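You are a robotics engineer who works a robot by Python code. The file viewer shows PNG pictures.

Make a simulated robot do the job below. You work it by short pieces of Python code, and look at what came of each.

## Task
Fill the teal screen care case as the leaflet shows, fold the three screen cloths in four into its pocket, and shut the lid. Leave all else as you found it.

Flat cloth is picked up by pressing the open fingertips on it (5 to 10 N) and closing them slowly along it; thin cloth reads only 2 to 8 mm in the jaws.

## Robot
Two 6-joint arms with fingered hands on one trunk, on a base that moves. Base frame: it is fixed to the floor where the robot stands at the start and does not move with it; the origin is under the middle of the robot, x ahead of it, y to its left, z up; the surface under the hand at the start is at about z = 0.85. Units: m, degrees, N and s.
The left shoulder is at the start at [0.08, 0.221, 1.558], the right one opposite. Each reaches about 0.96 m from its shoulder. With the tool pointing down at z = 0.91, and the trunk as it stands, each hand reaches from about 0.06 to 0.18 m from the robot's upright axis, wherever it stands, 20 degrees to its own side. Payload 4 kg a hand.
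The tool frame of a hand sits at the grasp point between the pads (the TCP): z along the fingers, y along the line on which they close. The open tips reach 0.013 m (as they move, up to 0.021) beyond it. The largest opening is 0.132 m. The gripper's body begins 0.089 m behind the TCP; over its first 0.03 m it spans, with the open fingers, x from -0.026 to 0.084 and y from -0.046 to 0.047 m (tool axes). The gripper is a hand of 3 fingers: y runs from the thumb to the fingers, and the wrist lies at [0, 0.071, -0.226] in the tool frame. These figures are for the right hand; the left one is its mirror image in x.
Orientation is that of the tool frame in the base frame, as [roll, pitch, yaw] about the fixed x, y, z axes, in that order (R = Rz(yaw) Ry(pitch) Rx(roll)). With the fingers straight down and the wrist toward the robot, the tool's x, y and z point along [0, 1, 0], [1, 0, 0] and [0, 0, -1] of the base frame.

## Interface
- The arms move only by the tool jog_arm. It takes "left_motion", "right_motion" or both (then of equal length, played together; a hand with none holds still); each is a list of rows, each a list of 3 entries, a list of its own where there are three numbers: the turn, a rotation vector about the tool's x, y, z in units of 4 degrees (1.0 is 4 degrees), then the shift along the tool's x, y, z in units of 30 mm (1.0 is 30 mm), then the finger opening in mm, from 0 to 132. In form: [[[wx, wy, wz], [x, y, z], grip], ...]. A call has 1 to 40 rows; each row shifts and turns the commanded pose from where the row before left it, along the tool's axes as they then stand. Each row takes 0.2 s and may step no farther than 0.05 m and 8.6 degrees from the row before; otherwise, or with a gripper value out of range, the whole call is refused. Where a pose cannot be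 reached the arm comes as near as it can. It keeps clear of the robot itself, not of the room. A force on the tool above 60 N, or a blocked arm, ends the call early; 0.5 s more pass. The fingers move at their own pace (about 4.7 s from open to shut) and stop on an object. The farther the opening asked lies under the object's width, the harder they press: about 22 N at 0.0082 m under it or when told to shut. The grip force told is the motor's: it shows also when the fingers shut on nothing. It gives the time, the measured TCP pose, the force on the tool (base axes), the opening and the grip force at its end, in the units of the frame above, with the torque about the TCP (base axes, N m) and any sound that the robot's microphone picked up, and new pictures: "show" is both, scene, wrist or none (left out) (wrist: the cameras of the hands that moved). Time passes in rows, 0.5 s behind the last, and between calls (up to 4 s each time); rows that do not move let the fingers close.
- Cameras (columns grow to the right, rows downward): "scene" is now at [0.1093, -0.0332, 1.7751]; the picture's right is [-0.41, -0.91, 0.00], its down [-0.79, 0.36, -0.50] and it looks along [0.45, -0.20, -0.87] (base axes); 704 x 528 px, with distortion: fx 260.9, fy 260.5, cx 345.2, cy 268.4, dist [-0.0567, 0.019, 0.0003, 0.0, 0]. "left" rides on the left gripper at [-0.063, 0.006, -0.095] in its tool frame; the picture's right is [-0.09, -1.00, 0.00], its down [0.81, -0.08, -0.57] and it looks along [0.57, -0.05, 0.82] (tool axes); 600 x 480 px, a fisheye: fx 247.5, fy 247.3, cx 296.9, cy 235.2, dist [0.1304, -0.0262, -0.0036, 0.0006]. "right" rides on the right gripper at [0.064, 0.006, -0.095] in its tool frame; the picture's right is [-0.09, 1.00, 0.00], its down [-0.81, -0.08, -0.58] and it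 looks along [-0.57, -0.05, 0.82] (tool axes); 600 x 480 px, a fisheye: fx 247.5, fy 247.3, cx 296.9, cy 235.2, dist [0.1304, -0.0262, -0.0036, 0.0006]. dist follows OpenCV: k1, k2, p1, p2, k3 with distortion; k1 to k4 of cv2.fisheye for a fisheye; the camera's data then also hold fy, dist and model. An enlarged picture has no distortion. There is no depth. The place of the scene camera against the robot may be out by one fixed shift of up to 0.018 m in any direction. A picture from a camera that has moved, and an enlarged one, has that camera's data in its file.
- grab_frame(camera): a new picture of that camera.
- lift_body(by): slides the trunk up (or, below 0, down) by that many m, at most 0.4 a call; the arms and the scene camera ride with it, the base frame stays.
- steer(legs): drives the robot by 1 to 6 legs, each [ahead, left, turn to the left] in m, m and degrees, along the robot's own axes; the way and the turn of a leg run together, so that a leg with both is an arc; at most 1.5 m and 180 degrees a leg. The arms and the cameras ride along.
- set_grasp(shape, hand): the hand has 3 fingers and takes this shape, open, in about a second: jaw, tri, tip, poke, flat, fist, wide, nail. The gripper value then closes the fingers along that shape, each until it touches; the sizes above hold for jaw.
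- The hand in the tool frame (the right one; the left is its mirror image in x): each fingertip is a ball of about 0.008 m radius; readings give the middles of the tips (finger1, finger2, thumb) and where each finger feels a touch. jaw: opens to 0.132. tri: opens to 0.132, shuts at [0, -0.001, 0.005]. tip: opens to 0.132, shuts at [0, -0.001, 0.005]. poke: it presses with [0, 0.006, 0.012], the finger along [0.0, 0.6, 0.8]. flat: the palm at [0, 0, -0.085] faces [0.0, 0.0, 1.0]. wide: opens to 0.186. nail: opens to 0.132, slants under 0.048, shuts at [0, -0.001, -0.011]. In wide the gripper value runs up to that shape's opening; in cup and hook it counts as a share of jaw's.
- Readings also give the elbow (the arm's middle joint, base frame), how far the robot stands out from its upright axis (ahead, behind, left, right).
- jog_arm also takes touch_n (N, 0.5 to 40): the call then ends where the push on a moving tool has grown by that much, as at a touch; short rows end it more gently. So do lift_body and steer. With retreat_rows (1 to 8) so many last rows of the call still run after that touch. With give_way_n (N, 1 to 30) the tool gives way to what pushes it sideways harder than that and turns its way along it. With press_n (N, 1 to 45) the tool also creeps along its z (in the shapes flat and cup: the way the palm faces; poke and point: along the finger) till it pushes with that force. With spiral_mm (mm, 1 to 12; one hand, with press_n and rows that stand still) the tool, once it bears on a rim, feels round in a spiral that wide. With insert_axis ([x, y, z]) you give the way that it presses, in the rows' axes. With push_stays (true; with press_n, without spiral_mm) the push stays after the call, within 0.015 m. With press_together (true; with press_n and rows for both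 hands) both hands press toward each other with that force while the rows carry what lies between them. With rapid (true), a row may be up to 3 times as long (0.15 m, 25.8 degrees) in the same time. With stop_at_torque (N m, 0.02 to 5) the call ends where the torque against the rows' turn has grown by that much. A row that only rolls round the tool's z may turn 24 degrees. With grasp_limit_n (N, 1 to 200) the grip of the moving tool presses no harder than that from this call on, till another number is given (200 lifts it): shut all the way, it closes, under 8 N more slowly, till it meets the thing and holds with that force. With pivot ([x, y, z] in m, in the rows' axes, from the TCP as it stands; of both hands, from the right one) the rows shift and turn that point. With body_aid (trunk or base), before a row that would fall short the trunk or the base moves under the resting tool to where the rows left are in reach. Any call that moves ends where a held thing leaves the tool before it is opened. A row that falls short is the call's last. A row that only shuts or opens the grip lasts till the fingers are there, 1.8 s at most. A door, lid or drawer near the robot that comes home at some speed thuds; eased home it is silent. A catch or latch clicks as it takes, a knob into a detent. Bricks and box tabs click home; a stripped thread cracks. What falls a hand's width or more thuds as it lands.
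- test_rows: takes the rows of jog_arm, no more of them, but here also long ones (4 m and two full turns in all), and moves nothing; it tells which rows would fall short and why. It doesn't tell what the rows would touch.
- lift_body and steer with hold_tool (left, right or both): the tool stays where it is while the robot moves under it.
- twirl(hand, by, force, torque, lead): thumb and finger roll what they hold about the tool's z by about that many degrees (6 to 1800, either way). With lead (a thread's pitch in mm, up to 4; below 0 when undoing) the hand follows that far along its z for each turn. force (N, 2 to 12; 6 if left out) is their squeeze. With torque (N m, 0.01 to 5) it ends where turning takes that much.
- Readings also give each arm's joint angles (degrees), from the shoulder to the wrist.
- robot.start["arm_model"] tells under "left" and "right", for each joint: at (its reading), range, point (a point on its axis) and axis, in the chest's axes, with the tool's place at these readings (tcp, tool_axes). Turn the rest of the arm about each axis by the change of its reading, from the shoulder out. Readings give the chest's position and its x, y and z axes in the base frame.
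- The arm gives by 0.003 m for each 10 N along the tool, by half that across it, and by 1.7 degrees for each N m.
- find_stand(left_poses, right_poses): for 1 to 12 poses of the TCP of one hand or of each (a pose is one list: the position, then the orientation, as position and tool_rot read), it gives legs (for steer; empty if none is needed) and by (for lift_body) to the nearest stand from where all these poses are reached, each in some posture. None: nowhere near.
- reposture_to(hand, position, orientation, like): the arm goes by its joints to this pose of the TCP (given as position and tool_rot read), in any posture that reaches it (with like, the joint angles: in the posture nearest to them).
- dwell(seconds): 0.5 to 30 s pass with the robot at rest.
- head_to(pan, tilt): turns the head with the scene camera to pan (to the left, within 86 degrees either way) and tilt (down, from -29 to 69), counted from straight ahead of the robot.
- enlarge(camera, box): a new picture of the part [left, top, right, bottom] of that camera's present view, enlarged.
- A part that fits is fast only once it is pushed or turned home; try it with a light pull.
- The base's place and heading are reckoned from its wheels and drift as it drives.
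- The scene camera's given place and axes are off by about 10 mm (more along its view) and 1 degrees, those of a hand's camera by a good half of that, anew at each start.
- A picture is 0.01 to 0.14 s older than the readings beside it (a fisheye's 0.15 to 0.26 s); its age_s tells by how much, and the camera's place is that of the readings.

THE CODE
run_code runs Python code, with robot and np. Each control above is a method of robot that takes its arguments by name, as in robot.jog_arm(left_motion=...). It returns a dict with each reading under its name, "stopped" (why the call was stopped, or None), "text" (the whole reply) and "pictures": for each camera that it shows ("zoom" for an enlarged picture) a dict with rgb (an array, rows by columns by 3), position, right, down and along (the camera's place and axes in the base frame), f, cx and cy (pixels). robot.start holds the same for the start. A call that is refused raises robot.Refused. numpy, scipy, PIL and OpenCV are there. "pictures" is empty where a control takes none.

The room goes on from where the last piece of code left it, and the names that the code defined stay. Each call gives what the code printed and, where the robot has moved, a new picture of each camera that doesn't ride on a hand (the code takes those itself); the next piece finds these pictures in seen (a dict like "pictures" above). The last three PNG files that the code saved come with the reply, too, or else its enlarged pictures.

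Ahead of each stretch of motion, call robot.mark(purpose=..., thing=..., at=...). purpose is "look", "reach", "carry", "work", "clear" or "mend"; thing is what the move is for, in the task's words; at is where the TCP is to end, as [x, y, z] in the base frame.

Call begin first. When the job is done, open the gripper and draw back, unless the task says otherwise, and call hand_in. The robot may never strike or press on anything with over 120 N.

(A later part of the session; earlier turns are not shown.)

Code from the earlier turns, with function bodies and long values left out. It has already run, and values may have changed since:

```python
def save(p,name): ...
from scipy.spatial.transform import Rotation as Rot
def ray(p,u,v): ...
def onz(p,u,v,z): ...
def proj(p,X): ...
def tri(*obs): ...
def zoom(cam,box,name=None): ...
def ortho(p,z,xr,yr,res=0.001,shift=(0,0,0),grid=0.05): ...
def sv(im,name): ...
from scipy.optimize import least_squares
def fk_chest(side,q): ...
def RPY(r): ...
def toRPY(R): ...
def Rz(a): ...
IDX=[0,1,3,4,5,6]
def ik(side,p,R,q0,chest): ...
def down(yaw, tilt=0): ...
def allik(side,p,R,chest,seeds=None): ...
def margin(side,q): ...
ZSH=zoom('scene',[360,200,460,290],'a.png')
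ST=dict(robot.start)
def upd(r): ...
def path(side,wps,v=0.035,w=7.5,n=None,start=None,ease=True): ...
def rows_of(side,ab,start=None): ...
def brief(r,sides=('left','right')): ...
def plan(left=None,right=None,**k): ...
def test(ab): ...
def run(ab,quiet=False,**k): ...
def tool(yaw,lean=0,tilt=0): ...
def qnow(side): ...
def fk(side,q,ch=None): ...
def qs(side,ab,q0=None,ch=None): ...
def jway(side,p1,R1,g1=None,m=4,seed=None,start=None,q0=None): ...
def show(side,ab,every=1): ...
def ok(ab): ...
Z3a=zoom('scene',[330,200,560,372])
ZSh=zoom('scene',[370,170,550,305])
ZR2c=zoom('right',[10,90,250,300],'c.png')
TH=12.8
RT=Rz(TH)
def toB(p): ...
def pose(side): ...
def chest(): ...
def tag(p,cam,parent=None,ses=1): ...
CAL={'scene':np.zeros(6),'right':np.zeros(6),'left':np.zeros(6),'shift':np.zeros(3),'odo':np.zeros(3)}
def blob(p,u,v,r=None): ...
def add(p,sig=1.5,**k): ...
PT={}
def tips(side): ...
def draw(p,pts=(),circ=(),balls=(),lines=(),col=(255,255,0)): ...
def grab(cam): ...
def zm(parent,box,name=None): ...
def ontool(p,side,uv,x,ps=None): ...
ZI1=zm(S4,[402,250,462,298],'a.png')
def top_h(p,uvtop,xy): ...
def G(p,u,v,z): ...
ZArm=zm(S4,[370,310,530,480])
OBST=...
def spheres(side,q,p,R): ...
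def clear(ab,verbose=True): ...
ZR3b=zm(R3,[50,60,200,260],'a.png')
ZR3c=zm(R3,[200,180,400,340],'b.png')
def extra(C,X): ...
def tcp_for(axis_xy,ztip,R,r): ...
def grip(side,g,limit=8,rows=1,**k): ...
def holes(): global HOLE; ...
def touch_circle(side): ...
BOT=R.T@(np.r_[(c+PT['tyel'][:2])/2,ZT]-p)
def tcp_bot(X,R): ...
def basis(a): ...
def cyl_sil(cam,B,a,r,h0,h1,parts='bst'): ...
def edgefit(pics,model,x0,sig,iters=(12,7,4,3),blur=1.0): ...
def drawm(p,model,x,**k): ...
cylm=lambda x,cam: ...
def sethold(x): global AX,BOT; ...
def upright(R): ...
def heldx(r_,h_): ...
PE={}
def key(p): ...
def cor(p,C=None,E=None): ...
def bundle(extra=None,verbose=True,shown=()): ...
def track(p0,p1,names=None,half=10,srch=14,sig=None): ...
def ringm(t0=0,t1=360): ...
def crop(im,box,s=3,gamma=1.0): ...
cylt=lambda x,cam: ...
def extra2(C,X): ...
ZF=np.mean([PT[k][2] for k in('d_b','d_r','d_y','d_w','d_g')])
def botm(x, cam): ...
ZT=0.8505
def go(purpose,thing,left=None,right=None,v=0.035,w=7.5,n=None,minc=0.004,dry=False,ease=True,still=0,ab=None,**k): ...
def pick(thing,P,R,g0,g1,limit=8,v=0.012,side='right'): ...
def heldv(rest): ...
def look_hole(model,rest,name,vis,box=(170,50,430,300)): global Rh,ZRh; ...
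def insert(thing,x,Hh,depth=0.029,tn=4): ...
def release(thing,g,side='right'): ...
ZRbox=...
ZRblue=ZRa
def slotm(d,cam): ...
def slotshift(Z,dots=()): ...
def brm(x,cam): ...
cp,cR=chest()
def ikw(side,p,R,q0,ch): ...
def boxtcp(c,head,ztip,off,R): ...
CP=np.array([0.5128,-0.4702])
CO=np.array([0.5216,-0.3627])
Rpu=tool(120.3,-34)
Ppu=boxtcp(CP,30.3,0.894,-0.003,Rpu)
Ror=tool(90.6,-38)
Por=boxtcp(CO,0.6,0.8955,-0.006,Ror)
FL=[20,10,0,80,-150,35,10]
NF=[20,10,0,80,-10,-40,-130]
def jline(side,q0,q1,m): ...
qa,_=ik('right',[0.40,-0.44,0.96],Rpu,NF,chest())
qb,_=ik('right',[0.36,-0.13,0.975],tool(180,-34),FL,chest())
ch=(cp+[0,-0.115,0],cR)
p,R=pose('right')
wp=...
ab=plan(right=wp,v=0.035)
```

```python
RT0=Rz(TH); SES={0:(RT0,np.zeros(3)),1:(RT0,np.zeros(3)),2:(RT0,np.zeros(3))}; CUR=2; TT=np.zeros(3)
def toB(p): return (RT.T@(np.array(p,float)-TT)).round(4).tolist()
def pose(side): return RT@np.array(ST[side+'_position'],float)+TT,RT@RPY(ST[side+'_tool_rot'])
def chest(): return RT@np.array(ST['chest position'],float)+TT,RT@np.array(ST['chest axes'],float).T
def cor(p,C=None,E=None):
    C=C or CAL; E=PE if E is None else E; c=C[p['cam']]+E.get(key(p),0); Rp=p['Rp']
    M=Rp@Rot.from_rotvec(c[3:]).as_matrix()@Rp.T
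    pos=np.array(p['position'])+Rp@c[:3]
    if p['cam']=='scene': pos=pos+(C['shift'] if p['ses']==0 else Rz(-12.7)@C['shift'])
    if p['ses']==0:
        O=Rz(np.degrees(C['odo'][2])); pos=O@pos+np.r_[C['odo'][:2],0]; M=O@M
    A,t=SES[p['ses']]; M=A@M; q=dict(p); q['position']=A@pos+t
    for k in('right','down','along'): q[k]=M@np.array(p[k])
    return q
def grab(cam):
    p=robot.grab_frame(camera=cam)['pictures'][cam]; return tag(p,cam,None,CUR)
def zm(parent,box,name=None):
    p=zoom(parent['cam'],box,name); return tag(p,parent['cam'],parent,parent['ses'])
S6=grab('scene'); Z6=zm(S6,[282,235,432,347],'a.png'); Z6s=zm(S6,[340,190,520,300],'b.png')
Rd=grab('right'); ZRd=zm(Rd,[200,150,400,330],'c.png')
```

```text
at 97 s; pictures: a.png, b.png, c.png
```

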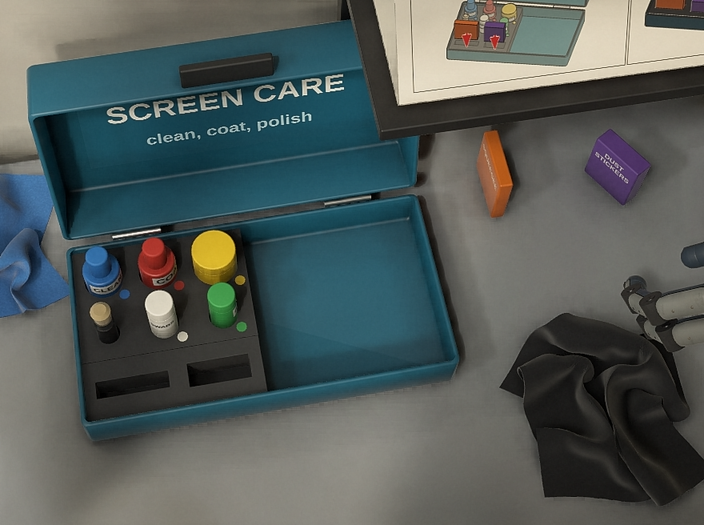

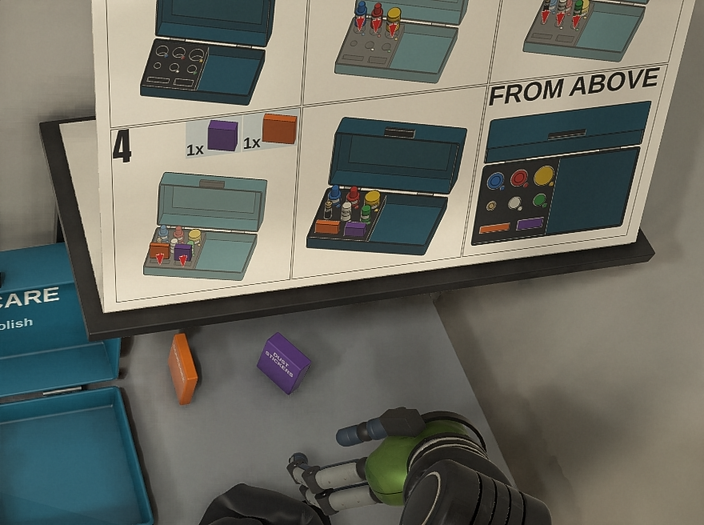

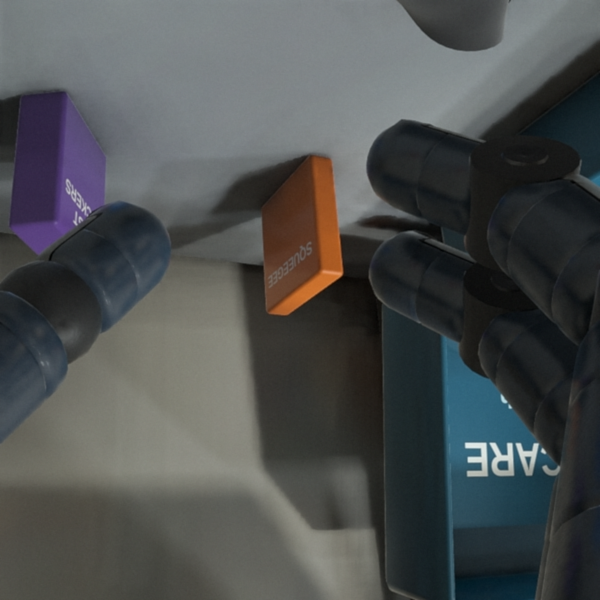

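```python
def reloc(obs):
    global RT,TT
    A0,t0=SES[CUR]
    def f(x):
        SES[CUR]=(Rz(np.degrees(x[2]))@A0,Rz(np.degrees(x[2]))@t0+np.r_[x[:2],0])
        return np.concatenate([(proj(cor(p),PT[n])[0]-np.array(uv))/s for p,n,uv,s in obs]+[x/[.006,.006,.012]])
    s=least_squares(f,np.zeros(3),loss='soft_l1',x_scale=0.01); r_=f(s.x); RT,TT=SES[CUR]; print('reloc',s.x,[(o[1],e.round(1).tolist()) for o,e in zip(obs,r_[:-3].reshape(-1,2)*np.array([o[3] for o in obs])[:,None])])
def autodots(Z,names=('d_b','d_r','d_y','d_w','d_g'),guess=None): return [(Z,n,blob(Z,*g,r=12),0.7) for n,g in zip(names,guess)]
ob=autodots(Z6,guess=[(125,294),(179,285),(240,280),(182,337),(242,327)])+[(Z6,'k1',(499,387),1.5),(Z6,'Ecare',(344,74),1.5),(Z6,'h2a',(323,204),1.5),(Z6,'h2b',(371,197),1.5),(Z6,'p_bnl',(623,205),2),(Z6,'o_bnl',(491,217),2)]
ob+=[(ZRd,'o_bnl',(332,158),2),(ZRd,'o_bnr',(309,155),2),(ZRd,'o_tnl',(343,274),2),(ZRd,'o_tfr',(266,312),2),(ZRd,'p_bnl',(66,91),2),(ZRd,'p_tnr',(9,227),2),(ZRd,'Ecare',(466,476),2)]
reloc(ob)
print('shelf FL top',tri((cor(Z6s),88,333),(cor(ZSh),117,344),(cor(ZSH),286,478),(cor(Z3a),316,292)))
print('shelf FL bot',tri((cor(Z6s),90,340),(cor(ZSh),118,351),(cor(ZSH),288,490),(cor(Z3a),319,304)))
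print('shelf FR top',tri((cor(Z6s),655,254),(cor(ZSh),661,265)),'BL',tri((cor(Z6s),39,122),(cor(ZSh),49,140),(cor(ZSH),172,134),(cor(Z3a),295,108)),'leaflet',tri((cor(Z6s),104,312),(cor(ZSh),132,321),(cor(ZSH),308,443)))
def box_corners(x):
    Rb=Rot.from_euler('ZYX',[x[3],x[4],x[5]]).as_matrix(); L,W,H_=x[6:9]
    return np.array([[sx*L/2,sy*W/2,sz*H_] for sx in(-1,1) for sy in(-1,1) for sz in(0,1)])@Rb.T+x[:3],Rb
def boxm_for(x0):
    def m(x,cam):
        C,Rb=box_corners(x); C0,Rb0=box_corners(np.array(x0)); out=[]
        c=Rb0.T@(cam-np.array(x0[:3])); lo=[-x0[6]/2,-x0[7]/2,0]; hi=[x0[6]/2,x0[7]/2,x0[8]]
        vis=lambda ax,s: (c[ax]>hi[ax]) if s else (c[ax]<lo[ax])
        for i in range(8):
            for ax,bit in((0,4),(1,2),(2,1)):
                if not i&bit:
                    o=[(a,bool(i&b)) for a,b in((0,4),(1,2),(2,1)) if a!=ax]
                    if vis(*o[0])!=vis(*o[1]):
                        n=max(6,int(x0[6+ax]/0.003)); out.append(np.linspace(C[i],C[i|bit],n+2)[1:-1])
        return out
    return m
xpu=np.r_[CP,ZT+0.0003,np.radians(30.3),0,0,0.046,0.016,0.056]; xo=np.r_[CO,ZT+0.0003,np.radians(0.6),0,0,0.055,0.011,0.057]
sg=[.003,.003,.0005,.05,1e-5,1e-5,.002,.001,.002]
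xpu=edgefit([ZI1,ZRblue,ZR3b,ZRd,Z6],boxm_for(xpu),xpu,sg,iters=(7,4,3)); xo=edgefit([ZI1,ZR3c,ZRd,Z6,ZRbox],boxm_for(xo),xo,sg,iters=(7,4,3)); print(xpu,xo)
im=dict(ZRd); im['rgb']=drawm(ZRd,boxm_for(xpu),xpu); sv(drawm(im,boxm_for(xo),xo),'a.png')
```

```text
reloc [ 0.0064  0.006  -0.014 ] [('d_b', [-0.9, 0.3]), ('d_r', [-0.8, 0.1]), ('d_y', [-0.8, 0.3]), ('d_w', [-0.5, 0.2]), ('d_g', [-0.6, -0.0]), ('k1', [1.6, -0.1]), ('Ecare', [-4.0, -1.2]), ('h2a', [-1.2, -0.5]), ('h2b', [-0.4, 0.5]), ('p_bnl', [-3.2, -2.0]), ('o_bnl', [-1.9, -0.1]), ('o_bnl', [-7.1, -4.4]), ('o_bnr', [-4.3, -3.1]), ('o_tnl', [-6.0, -3.2]), ('o_tfr', [-2.6, -1.0]), ('p_bnl', [-8.2, -2.9]), ('p_tnr', [-6.6, -3.4]), ('Ecare', [-3.4, -1.8])]
shelf FL top (array([ 0.4168, -0.2258,  1.1554]), [0.0013, 0.0032, 0.0019, 0.0037])
shelf FL bot (array([ 0.4049, -0.2233,  1.1635]), [0.0015, 0.0017, 0.0005, 0.0007])
shelf FR top (array([ 0.4169, -0.6819,  1.1567]), [0.0025, 0.0025]) BL (array([ 0.6318, -0.2249,  1.1552]), [0.0021, 0.0004, 0.0006, 0.0014]) leaflet (array([ 0.4214, -0.2365,  1.1753]), [0.0003, 0.0013, 0.0012])
[ 0.512  -0.4699  0.8518  0.533   0.      0.      0.0468  0.0168  0.0546] [ 0.5214 -0.3626  0.8518  0.0091  0.     -0.      0.054   0.0111  0.057 ]
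at 97 s; pictures: a.png
```

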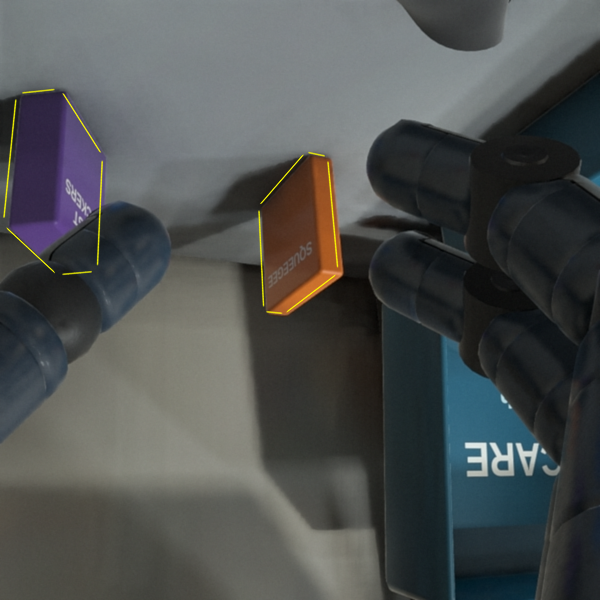

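```python
OBST['shelf']=([0.405,-0.685,1.136],[0.64,-0.222,1.5]); OBST['rack']=([-1,-1,0],[0.06,-0.43,2])
CP=xpu[:2]; Rpu=tool(120.5,-34); Ppu=boxtcp(CP,30.5,0.894,-0.003,Rpu)
r=go('reach','purple dust sticker box',right=[([0.43,-0.485,0.945],Rpu,38),(Ppu-0.038*Rpu[:,2],Rpu,38)],v=0.025,still=2)
Ra=grab('right'); ZRa=zm(Ra,[190,90,400,310])
x=edgefit([ZRa],boxm_for(xpu),xpu,[.004,.004,.0003,.03,1e-5,1e-5,1e-5,1e-5,1e-5],iters=(14,8,4,3)); print(x); sv(drawm(ZRa,boxm_for(x),x),'a.png'); xpu2=x
```

```text
right end q [  28.    2.   82.    3.  -34. -138.] min margin 25 ikerr 0.0000
{('right', 'shelf'): (0.011, 'wrist', 7), ('right', 'rack'): (0.028, 'fore0', 4)}
t 98.9 stopped: None chest z 1.5574 []
  right [ 0.4891 -0.4849  0.9286] err [ 0.4 -1.2 -1. ] [-0.1  0.1 -0.2] F [ 0.  -0.2  1.4] w 0.0366 gf 0.2
[ 0.5106 -0.4739  0.8522  0.5413  0.     -0.      0.0468  0.0168  0.0546]
at 99 s; pictures: scene, a.png
```

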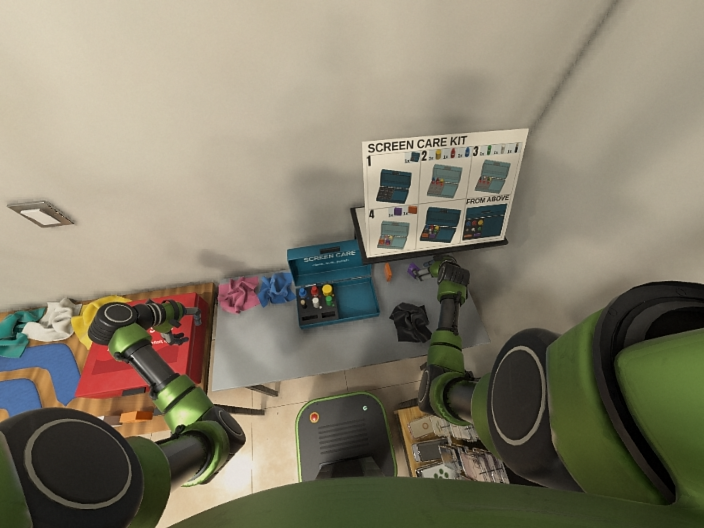

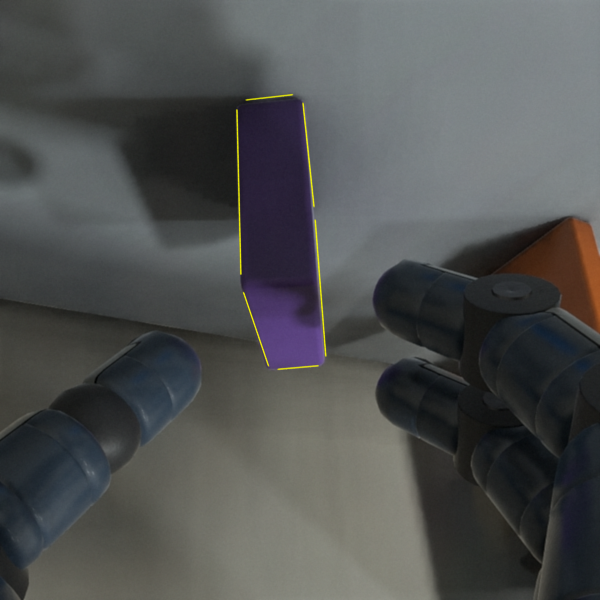

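```python
Rpu=tool(121,-34); Ppu=boxtcp(xpu2[:2],31,0.894,-0.003,Rpu)+0.0005*Rpu[:,1]
r=pick('purple dust sticker box',Ppu,Rpu,30,5,limit=5)
print(ST['right_fingertips'])
Rb=grab('right'); ZRb=zm(Rb,[190,90,400,310])
SGH=[.003,.003,.0005,.05,.06,.06,1e-5,1e-5,1e-5]
xh=edgefit([ZRb],boxm_for(xpu2),xpu2,SGH,iters=(10,7,4,3)); print(xh); sv(drawm(ZRb,boxm_for(xh),xh),'b.png')
def setbox(x):
    global BOT,RBX
    p,R=pose('right'); BOT=R.T@(x[:3]-p); RBX=R.T@box_corners(x)[1]
def heldbox(dims):
    p,R=pose('right'); return np.r_[p+R@BOT,Rot.from_matrix(R@RBX).as_euler('ZYX'),dims]
def slotc(s):
    c=[PT[s+k] for k in('bl','br','fr','fl')]; d=(c[0]+c[3]-c[1]-c[2]); return np.r_[np.mean(c,0)[:2],ZF],np.degrees(np.arctan2(d[1],d[0]))
print(slotc('p'),slotc('o'))
```

```text
right end q [  26.    5.   74.    1.  -28. -135.] min margin 35 ikerr 0.0000
{('right', 'shelf'): (0.01, 'wrist', 1), ('right', 'rack'): (0.029, 'elbow', 3)}
t 101.0 stopped: None chest z 1.5574 ['right_touch: [[0.0107, 0.0086, 0.0052], [-0.0122, 0.0092, 0.0047], [-0.0002, -0.0086, 0.004]]']
  right [ 0.5046 -0.4759  0.8988] err [-0.8  0.6  0.7] [0.  0.1 0.3] F [-0.  -0.3  1.6] w 0.0165 gf 4.8
[[0.0119, 0.0147, 0.0057], [-0.0116, 0.0155, 0.0049], [0.0004, -0.0161, 0.0034]]
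[ 0.5083 -0.4752  0.8535  0.5726 -0.0039 -0.0342  0.0468  0.0168  0.0546]
(array([ 0.3813, -0.1045,  0.8858]), np.float64(91.05033623621468)) (array([ 0.3806, -0.0361,  0.8858]), np.float64(90.99026272152352))
at 101 s; pictures: scene, b.png
```

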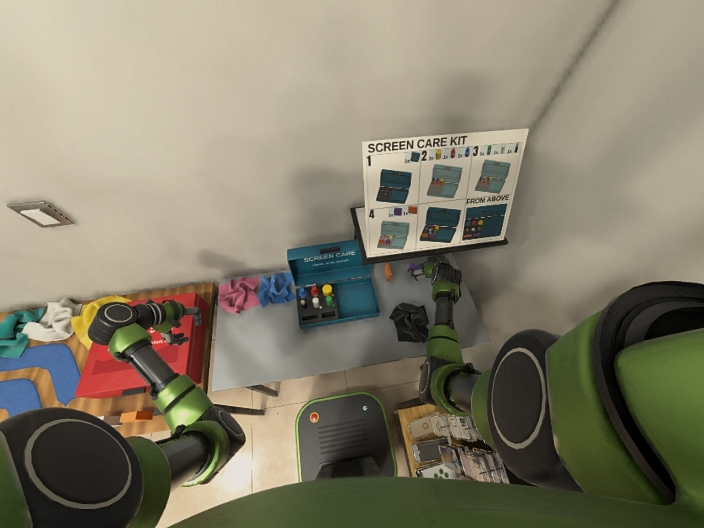

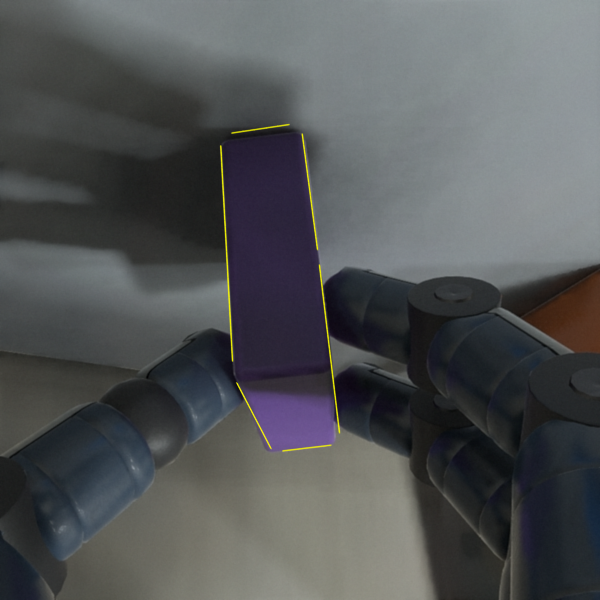

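```python
xh[:3]=[0.5095,-0.4745,0.8525]; setbox(xh); p,R=pose('right')
SP,hp=slotc('p'); Rs=Rz(hp)@RBX.T
r=go('carry','purple dust sticker box',right=[(p+[-0.012,-0.007,0.014],R,None),([0.43,-0.48,0.945],R,None),([0.37,-0.40,0.97],Rz(15)@R,None),([0.355,-0.24,0.972],Rz(-15)@Rs,None),(tcp_bot(SP+[-0.008,-0.025,0.02],Rs),Rs,None),(tcp_bot(SP+[0,0,0.008],Rs),Rs,None)],v=0.035,still=2)
if r:
    Rh=grab('right'); ZRh=zm(Rh,(170,40,430,300),'b.png'); x0=heldbox(xh[6:]); x=edgefit([ZRh],boxm_for(x0),x0,SGH,iters=(10,7,4,3)); print(x0,x)
    im=dict(ZRh); im['rgb']=drawm(ZRh,slotm,np.zeros(3)); sv(drawm(im,boxm_for(x),x),'a.png')
```

```text
right end q [ -13.   -8.   96.   23.  -44. -164.] min margin 2 ikerr 0.0000
{('right', 'shelf'): (0.013, 'wrist', 1), ('right', 'rack'): (0.028, 'fore0', 3)}
t 104.7 stopped: None chest z 1.5574 ['right_touch: [[0.0107, 0.0097, 0.0053], [-0.0127, 0.0091, 0.0048], [-0.0003, -0.009, 0.0041]]']
  right [ 0.3819 -0.1085  0.9403] err [0.5 0.7 0.1] [ 0.2 -0.   0. ] F [ 0.1 -0.3  0.8] w 0.0165 gf 5.0
[ 0.3818 -0.1037  0.894   1.5897 -0.0034 -0.0008  0.0468  0.0168  0.0546] [ 0.3825 -0.1039  0.8941  1.5929  0.0156 -0.0065  0.0468  0.0168  0.0546]
at 105 s; pictures: scene, b.png, a.png
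```

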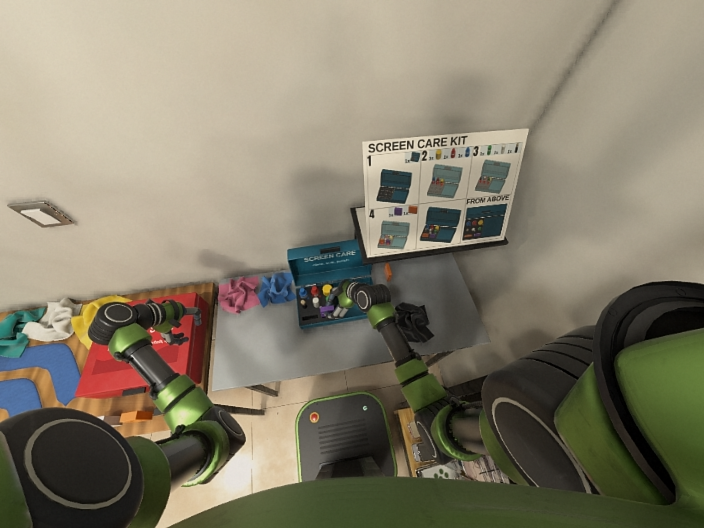

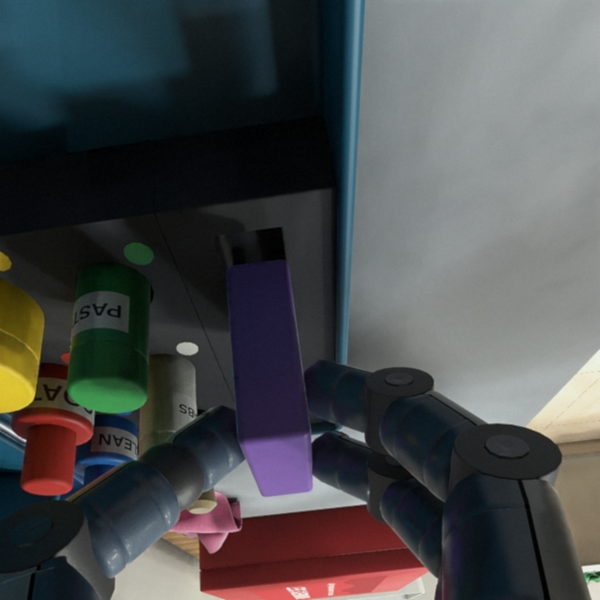

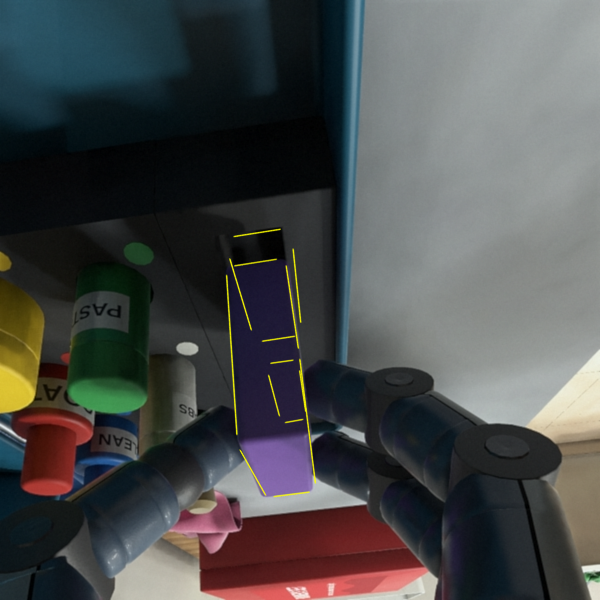

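```python
S7=grab('scene'); Z7=zm(S7,[300,290,350,328])
print('hand: ',[(k,(G(ZRh,*uv,ZF)-PT[k]).round(4)) for k,uv in(('pbr',(219,234)),('pfr',(283,226)),('d_g',blob(ZRh,139,253)),('d_w',blob(ZRh,187,348)))])
xs=edgefit([Z7],boxm_for(x),x,[.004,.004,.0003,.03,1e-4,1e-4,1e-5,1e-5,1e-5],iters=(14,8,4,3)); print(xs)
im=dict(Z7); im['rgb']=drawm(Z7,slotm,np.zeros(3)); sv(np.hstack([drawm(im,boxm_for(xs),xs),crop(Z7['rgb'],(0,0,704,525),1,0.6)]),'a.png')
sv(crop(ZRh['rgb'],(180,190,340,320),5,0.5),'b.png')
```

```text
hand:  [('pbr', array([ 0.0008, -0.0017,  0.0004])), ('pfr', array([ 0.002 , -0.0009,  0.0003])), ('d_g', array([ 0.0018, -0.0005,  0.    ])), ('d_w', array([ 0.0019, -0.0017, -0.0001]))]
[ 0.3805 -0.1043  0.8941  1.5402  0.0156 -0.0065  0.0468  0.0168  0.0546]
at 105 s; pictures: a.png, b.png
```

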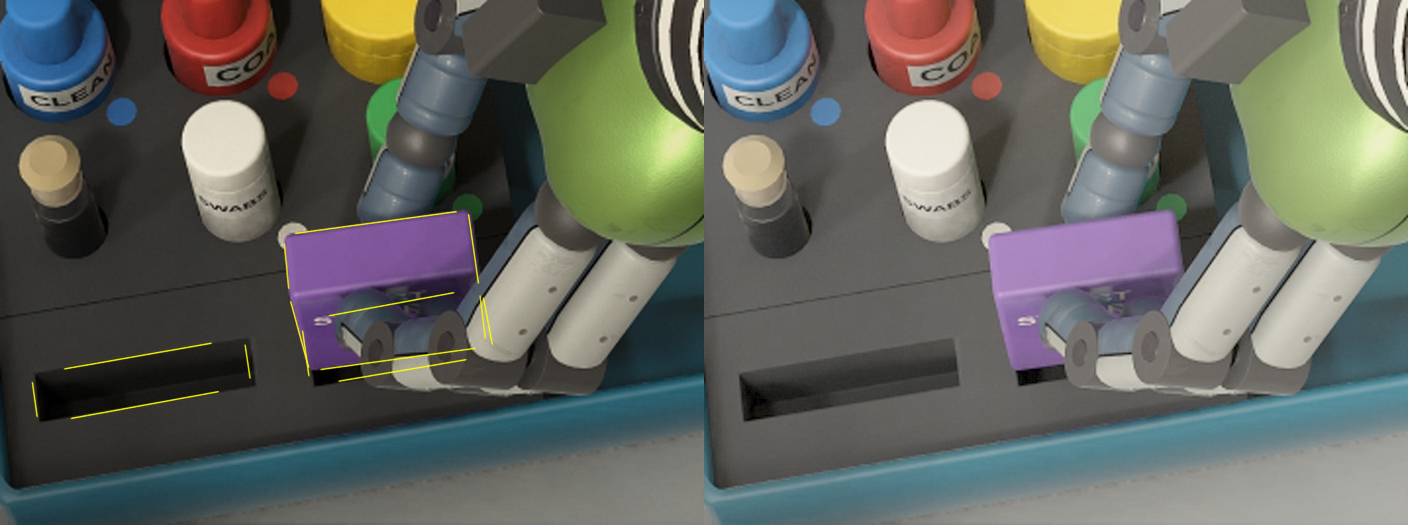

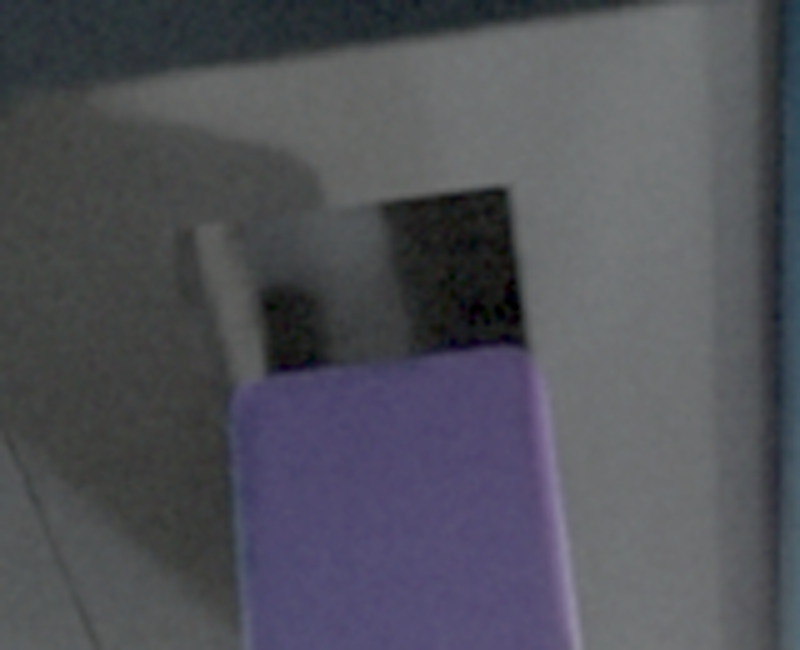

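```python
top=[(286,233),(468,209),(477,271),(291,297)]
for z in(0.9487,):
    Q=np.array([G(Z7,*uv,z) for uv in top]); print(Q, np.degrees(np.arctan2(*(Q[0]-Q[1])[[1,0]])),np.degrees(np.arctan2(*(Q[3]-Q[2])[[1,0]])),np.degrees(np.arctan2(*(Q[0]-Q[3])[[1,0]])),np.degrees(np.arctan2(*(Q[1]-Q[2])[[1,0]])))
Q=np.array([G(Z7,*uv,ZF) for uv in[(35,375),(250,338),(255,386),(41,420),(0,317),(285,272)]]); print(Q,[np.degrees(np.arctan2(*(Q[i]-Q[j])[[1,0]])) for i,j in((0,1),(3,2),(4,5))])
ZRh2=zm(Rh,(240,130,330,280))
xj=edgefit([ZRh2],boxm_for(x),x,[.003,.003,.0005,.05,.06,.06,.001,.001,.001],iters=(7,4,3)); print(xj)
sv(np.hstack([crop(ZRh2['rgb'],(100,0,500,600),1.5,0.6),crop(drawm(ZRh2,boxm_for(xj),xj),(100,0,500,600),1.5,0.6)]),'a.png')
sv(crop(drawm(Z7,boxm_for(x),x),(260,190,520,410),4,0.7),'b.png')
```

```text
[[ 0.3894 -0.0809  0.9487]
 [ 0.3882 -0.1271  0.9487]
 [ 0.3713 -0.1269  0.9487]
 [ 0.3723 -0.0801  0.9487]] 88.42033707084211 88.81863234691045 -2.6853548424115803 -0.6286764334363601
[[ 0.3867 -0.0084  0.8858]
 [ 0.3874 -0.0658  0.8858]
 [ 0.374  -0.0655  0.8858]
 [ 0.3741 -0.0089  0.8858]
 [ 0.4045 -0.0005  0.8858]
 [ 0.4044 -0.0772  0.8858]] [np.float64(90.70005932691315), np.float64(89.84594819163857), np.float64(89.94106015517062)]
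[ 0.3827 -0.1055  0.8941  1.5696 -0.0362 -0.0212  0.0413  0.0181  0.0556]
at 105 s; pictures: a.png, b.png
```

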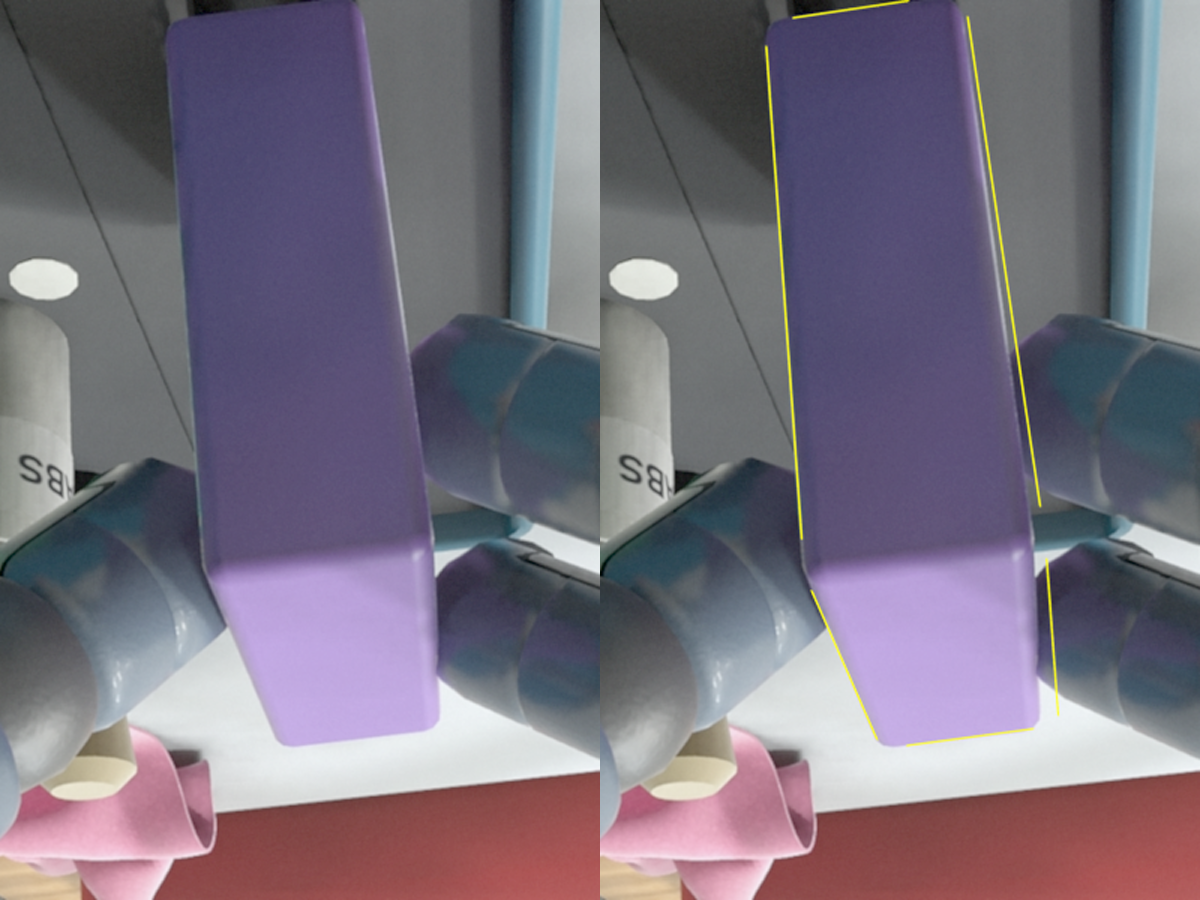

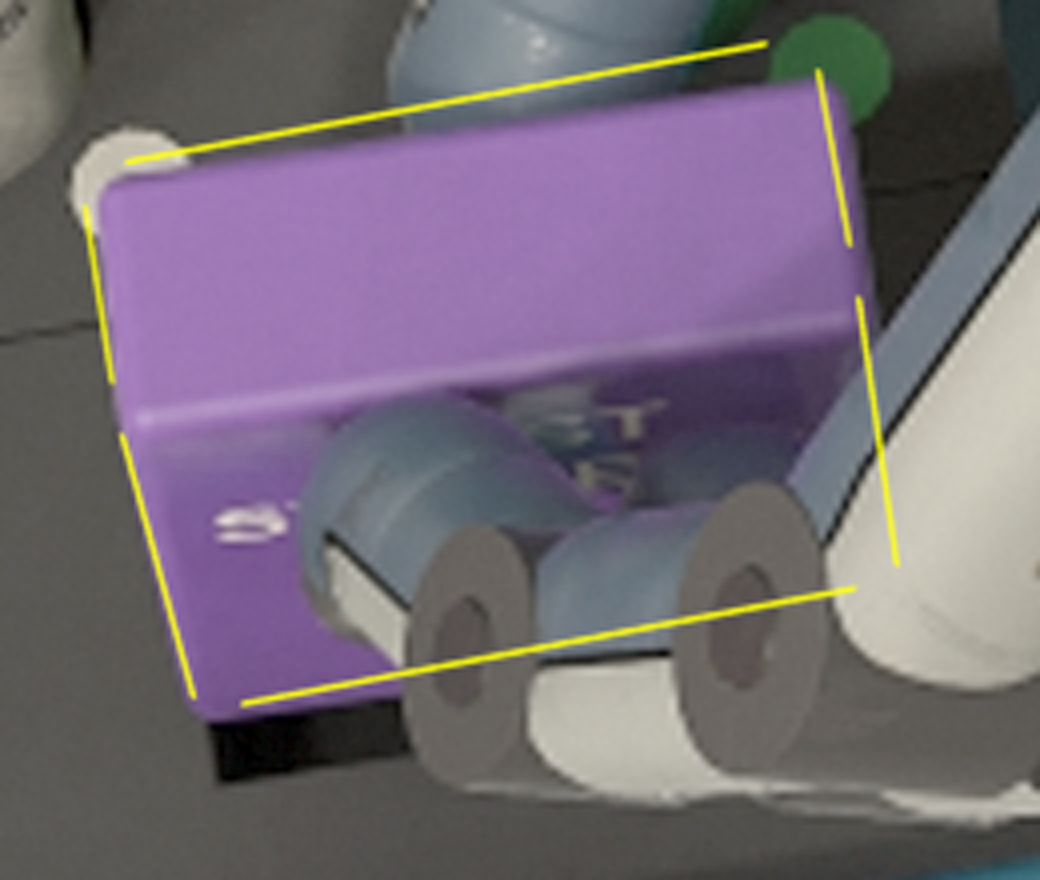

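```python
setbox(x); p,R=pose('right'); B0=p+R@BOT; Rs=Rz(1.0)@R; Hh=np.r_[B0[:2]+[0.0005,-0.0014],ZF]
r=go('carry','purple dust sticker box',right=[(tcp_bot(Hh+[0,0,0.003],Rs),Rs,None),(tcp_bot(Hh+[0,0,-0.004],Rs),Rs,None),(tcp_bot(Hh+[0,0,-0.0115],Rs),Rs,None)],v=0.004,touch_n=3,ease=False)
p,R=pose('right'); print(p+R@BOT-Hh)
Rc=grab('right'); ZRc=zm(Rc,(170,40,430,300),'a.png'); S7=grab('scene'); Z7=zm(S7,[300,290,350,328],'b.png')
```

```text
right end q [ -12.   -7.   92.   27.  -41. -169.] min margin 3 ikerr 0.0000
{('right', 'shelf'): (0.03, 'w2', 1)}
t 106.2 stopped: None chest z 1.5574 ['right_touch: [[0.0099, 0.008, 0.0048], [-0.0119, 0.0082, 0.0053], [0.0001, -0.0098, 0.0051]]']
  right [ 0.383  -0.1102  0.9208] err [ 0.5 -0.2  0.3] [-0.1 -0.4 -0.2] F [ 0.2 -0.2  0.5] w 0.0139 gf 5.0
[ 0.0008 -0.0003 -0.0112]
at 106 s; pictures: scene, a.png, b.png
```

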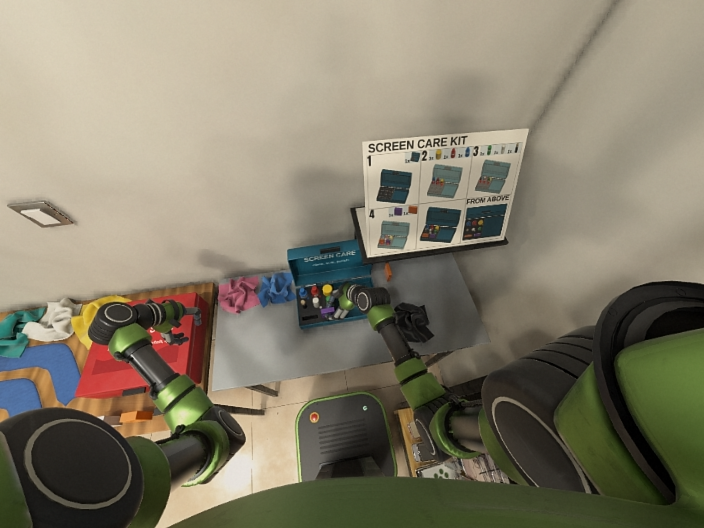

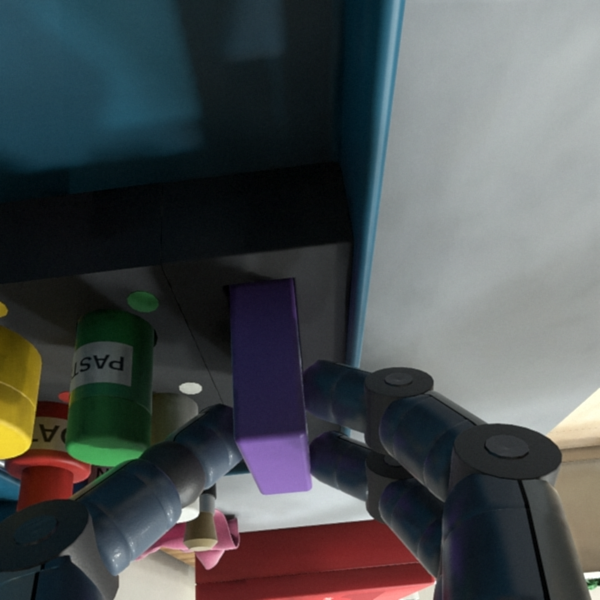

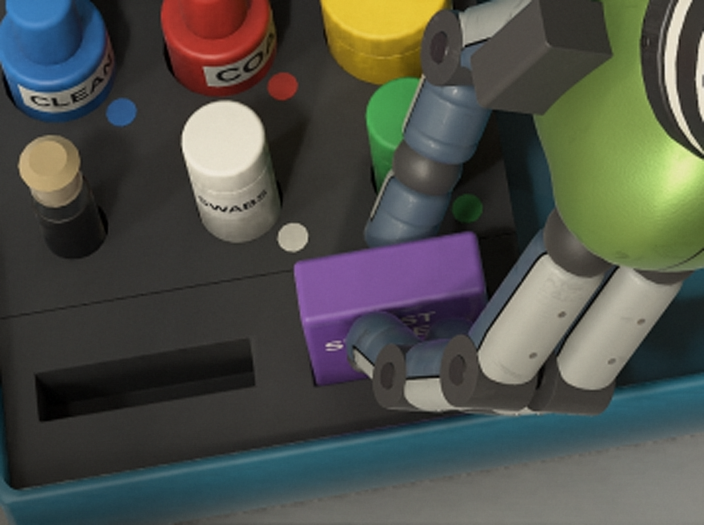

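```python
p,R=pose('right'); CO=xo[:2]+[-0.001,-0.002]; Ror=tool(90.5,-40); Por=boxtcp(CO,0.5,0.8955,-0.005,Ror)
wp=[(p+[-0.003,-0.008,0.025],R,25),([0.365,-0.18,0.965],tool(160,-36),28),([0.37,-0.31,0.955],tool(112,-40),32),([0.43,-0.36,0.942],Ror,32),(Por-0.038*Ror[:,2],Ror,32)]
ab=plan(right=wp,v=0.035); ab['right']=[(a,b,max(g,25)) for a,b,g in ab['right']]
if clear(ab)>0.004:
    release('purple dust sticker box',24)
    r=go('reach','orange squeegee box',ab=ab,still=2)
    S7=grab('scene'); Z7=zm(S7,[290,275,350,330],'b.png')
    Ra=grab('right'); ZRa=zm(Ra,[190,90,400,310])
    x=edgefit([ZRa],boxm_for(xo),xo,[.004,.004,.0003,.03,1e-5,1e-5,1e-5,1e-5,1e-5],iters=(14,8,4,3)); print(x); sv(drawm(ZRa,boxm_for(x),x),'a.png'); xo2=x
```

```text
right end q [ -2.  -5.  88. -51. -56. -55.] min margin 4 ikerr 0.0000
{('right', 'shelf'): (0.019, 'wrist', 16)}
released 0.0221 [None, None, [0.0025, -0.0395, -0.0078]]
right end q [ -2.  -5.  88. -51. -56. -55.] min margin 4 ikerr 0.0000
{('right', 'shelf'): (0.019, 'wrist', 16)}
t 111.2 stopped: None chest z 1.5574 []
  right [ 0.4879 -0.3659  0.9275] err [ 0.1 -1.  -0.9] [0.2 0.1 0.1] F [ 0.2 -0.3  1.3] w 0.0304 gf 0.0
[ 0.519  -0.3656  0.8516 -0.0002  0.     -0.      0.054   0.0111  0.057 ]
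at 111 s; pictures: scene, b.png, a.png
```

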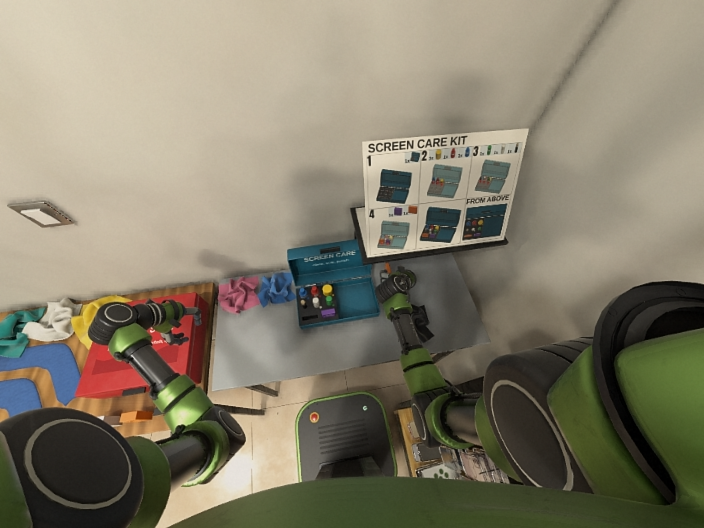

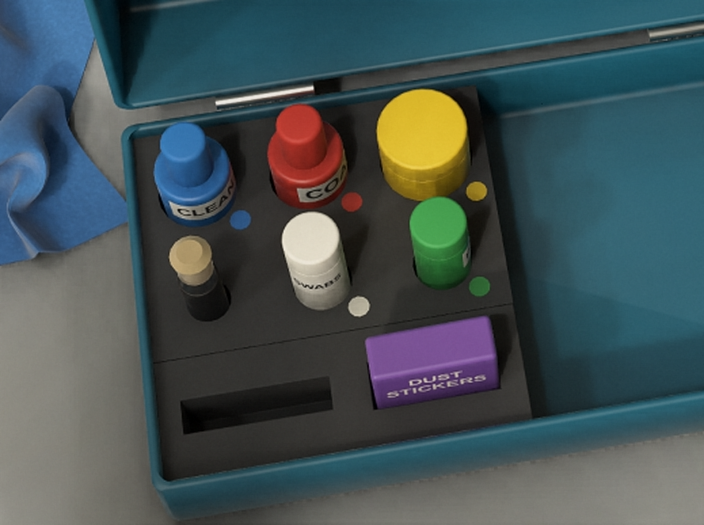

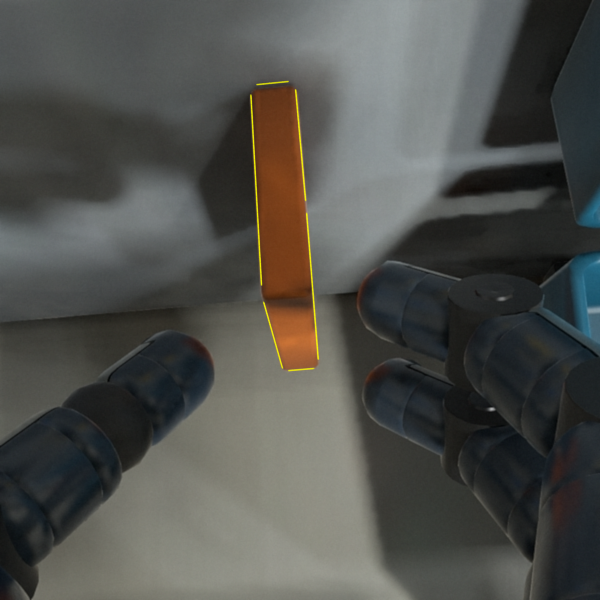

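```python
xx=edgefit([Z7],boxm_for(np.r_[SP[:2],0.86,np.radians(90.3),0,0,0.046,0.016,0.055]),np.r_[SP[:2],0.86,np.radians(90.3),0,0,0.046,0.016,0.055],[.001,.001,.01,.02,1e-4,1e-4,1e-5,1e-5,1e-5]) if False else None
print('purple top z by back edge',[ (z,G(Z7,428,327,z)[0]) for z in(0.905,0.915,0.925)],'expected u',SP[0]+0.008)
Ror=tool(90.2,-40); xo2[0]=0.520; Por=boxtcp(xo2[:2],0.2,0.8955,-0.004,Ror)
r=pick('orange squeegee box',Por,Ror,26,2,limit=5)
print(ST['right_fingertips'])
Rb=grab('right'); ZRb=zm(Rb,[190,90,400,310])
xh=edgefit([ZRb],boxm_for(xo2),xo2,SGH,iters=(10,7,4,3)); print(xh); sv(drawm(ZRb,boxm_for(xh),xh),'b.png')
```

```text
purple top z by back edge [(0.905, np.float64(0.39347105874398325)), (0.915, np.float64(0.38948442072515044)), (0.925, np.float64(0.3854977827063177))] expected u 0.38928444943931784
right end q [ -2.   1.  77. -54. -53. -49.] min margin 60 ikerr 0.0000
{('right', 'shelf'): (0.017, 'wrist', 1)}
t 113.7 stopped: None chest z 1.5574 ['right_touch: [[0.0113, 0.0053, 0.0054], [-0.0123, 0.006, 0.0042], [-0.0002, -0.006, 0.0044]]']
  right [ 0.5127 -0.3655  0.8995] err [-0.1  0.2  0.2] [-0.3  0.3 -0.2] F [-0.2 -0.6  1.1] w 0.0073 gf 5.2
[[0.0112, 0.012, 0.0045], [-0.0122, 0.0128, 0.0047], [0.0002, -0.0125, 0.0046]]
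[ 0.5207 -0.3664  0.8516  0.0316 -0.0141 -0.0249  0.054   0.0111  0.057 ]
at 114 s; pictures: scene, b.png
```

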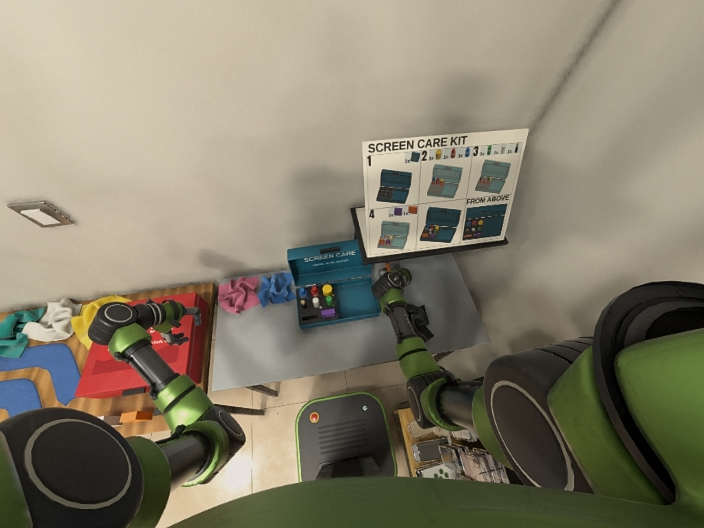

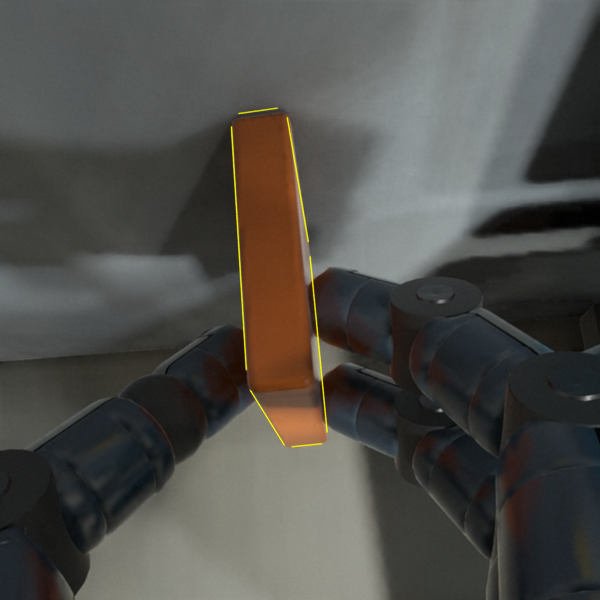

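```python
xh[4]=-0.005; setbox(xh); p,R=pose('right')
SO,ho=slotc('o'); Rs=Rz(91.3)@RBX.T; SOh=SO+[0.002,-0.0015,0]
r=go('carry','orange squeegee box',right=[(p+[-0.014,0,0.014],R,None),([0.435,-0.362,0.948],R,None),([0.365,-0.30,0.978],Rz(25)@R,None),([0.345,-0.16,0.985],Rz(-22)@Rs,None),(tcp_bot(SO+[-0.012,-0.01,0.036],Rs),Rs,None),(tcp_bot(SOh+[0,0,0.008],Rs),Rs,None)],v=0.035,still=2)
if r:
    Rh=grab('right'); ZRh=zm(Rh,(170,40,430,300)); x0=heldbox(xh[6:]); x=edgefit([ZRh],boxm_for(x0),x0,SGH,iters=(7,4,3)); print(x0,x)
    im=dict(ZRh); im['rgb']=drawm(ZRh,slotm,np.zeros(3)); sv(np.hstack([drawm(im,boxm_for(x),x),crop(ZRh['rgb'],(0,0,600,600),1,0.6)]),'a.png')
    S7=grab('scene'); Z7=zm(S7,[290,293,340,331])
    xs=edgefit([Z7],boxm_for(x),x,[.004,.004,.0003,.03,1e-4,1e-4,1e-5,1e-5,1e-5],iters=(14,8,4,3)); print(xs)
    im=dict(Z7); im['rgb']=drawm(Z7,slotm,np.zeros(3)); sv(np.hstack([drawm(im,boxm_for(xs),xs),crop(Z7['rgb'],(0,0,704,525),1,0.6)]),'b.png')
```

```text
right end q [ -21.   -6.   92.   23.  -36. -157.] min margin 15 ikerr 0.0000
{('right', 'shelf'): (0.017, 'wrist', 1), ('right', 'rack'): (0.041, 'elbow', 14)}
t 117.8 stopped: None chest z 1.5574 ['right_touch: [[0.0115, 0.0061, 0.0053], [-0.0126, 0.0059, 0.0045], [-0.0001, -0.0057, 0.0038]]']
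  right [ 0.3822 -0.0458  0.9419] err [-0.6 -0.5  0.1] [ 0.  -0.1  0.2] F [0.2 0.4 1. ] w 0.0073 gf 5.4
[ 0.3821 -0.0381  0.894   1.5968 -0.0006 -0.0019  0.054   0.0111  0.057 ] [ 0.3819 -0.0338  0.8928  1.5909 -0.0082  0.023   0.054   0.0111  0.057 ]
[ 0.3791 -0.0382  0.8928  1.5786 -0.0082  0.023   0.054   0.0111  0.057 ]
at 118 s; pictures: scene, a.png, b.png
```

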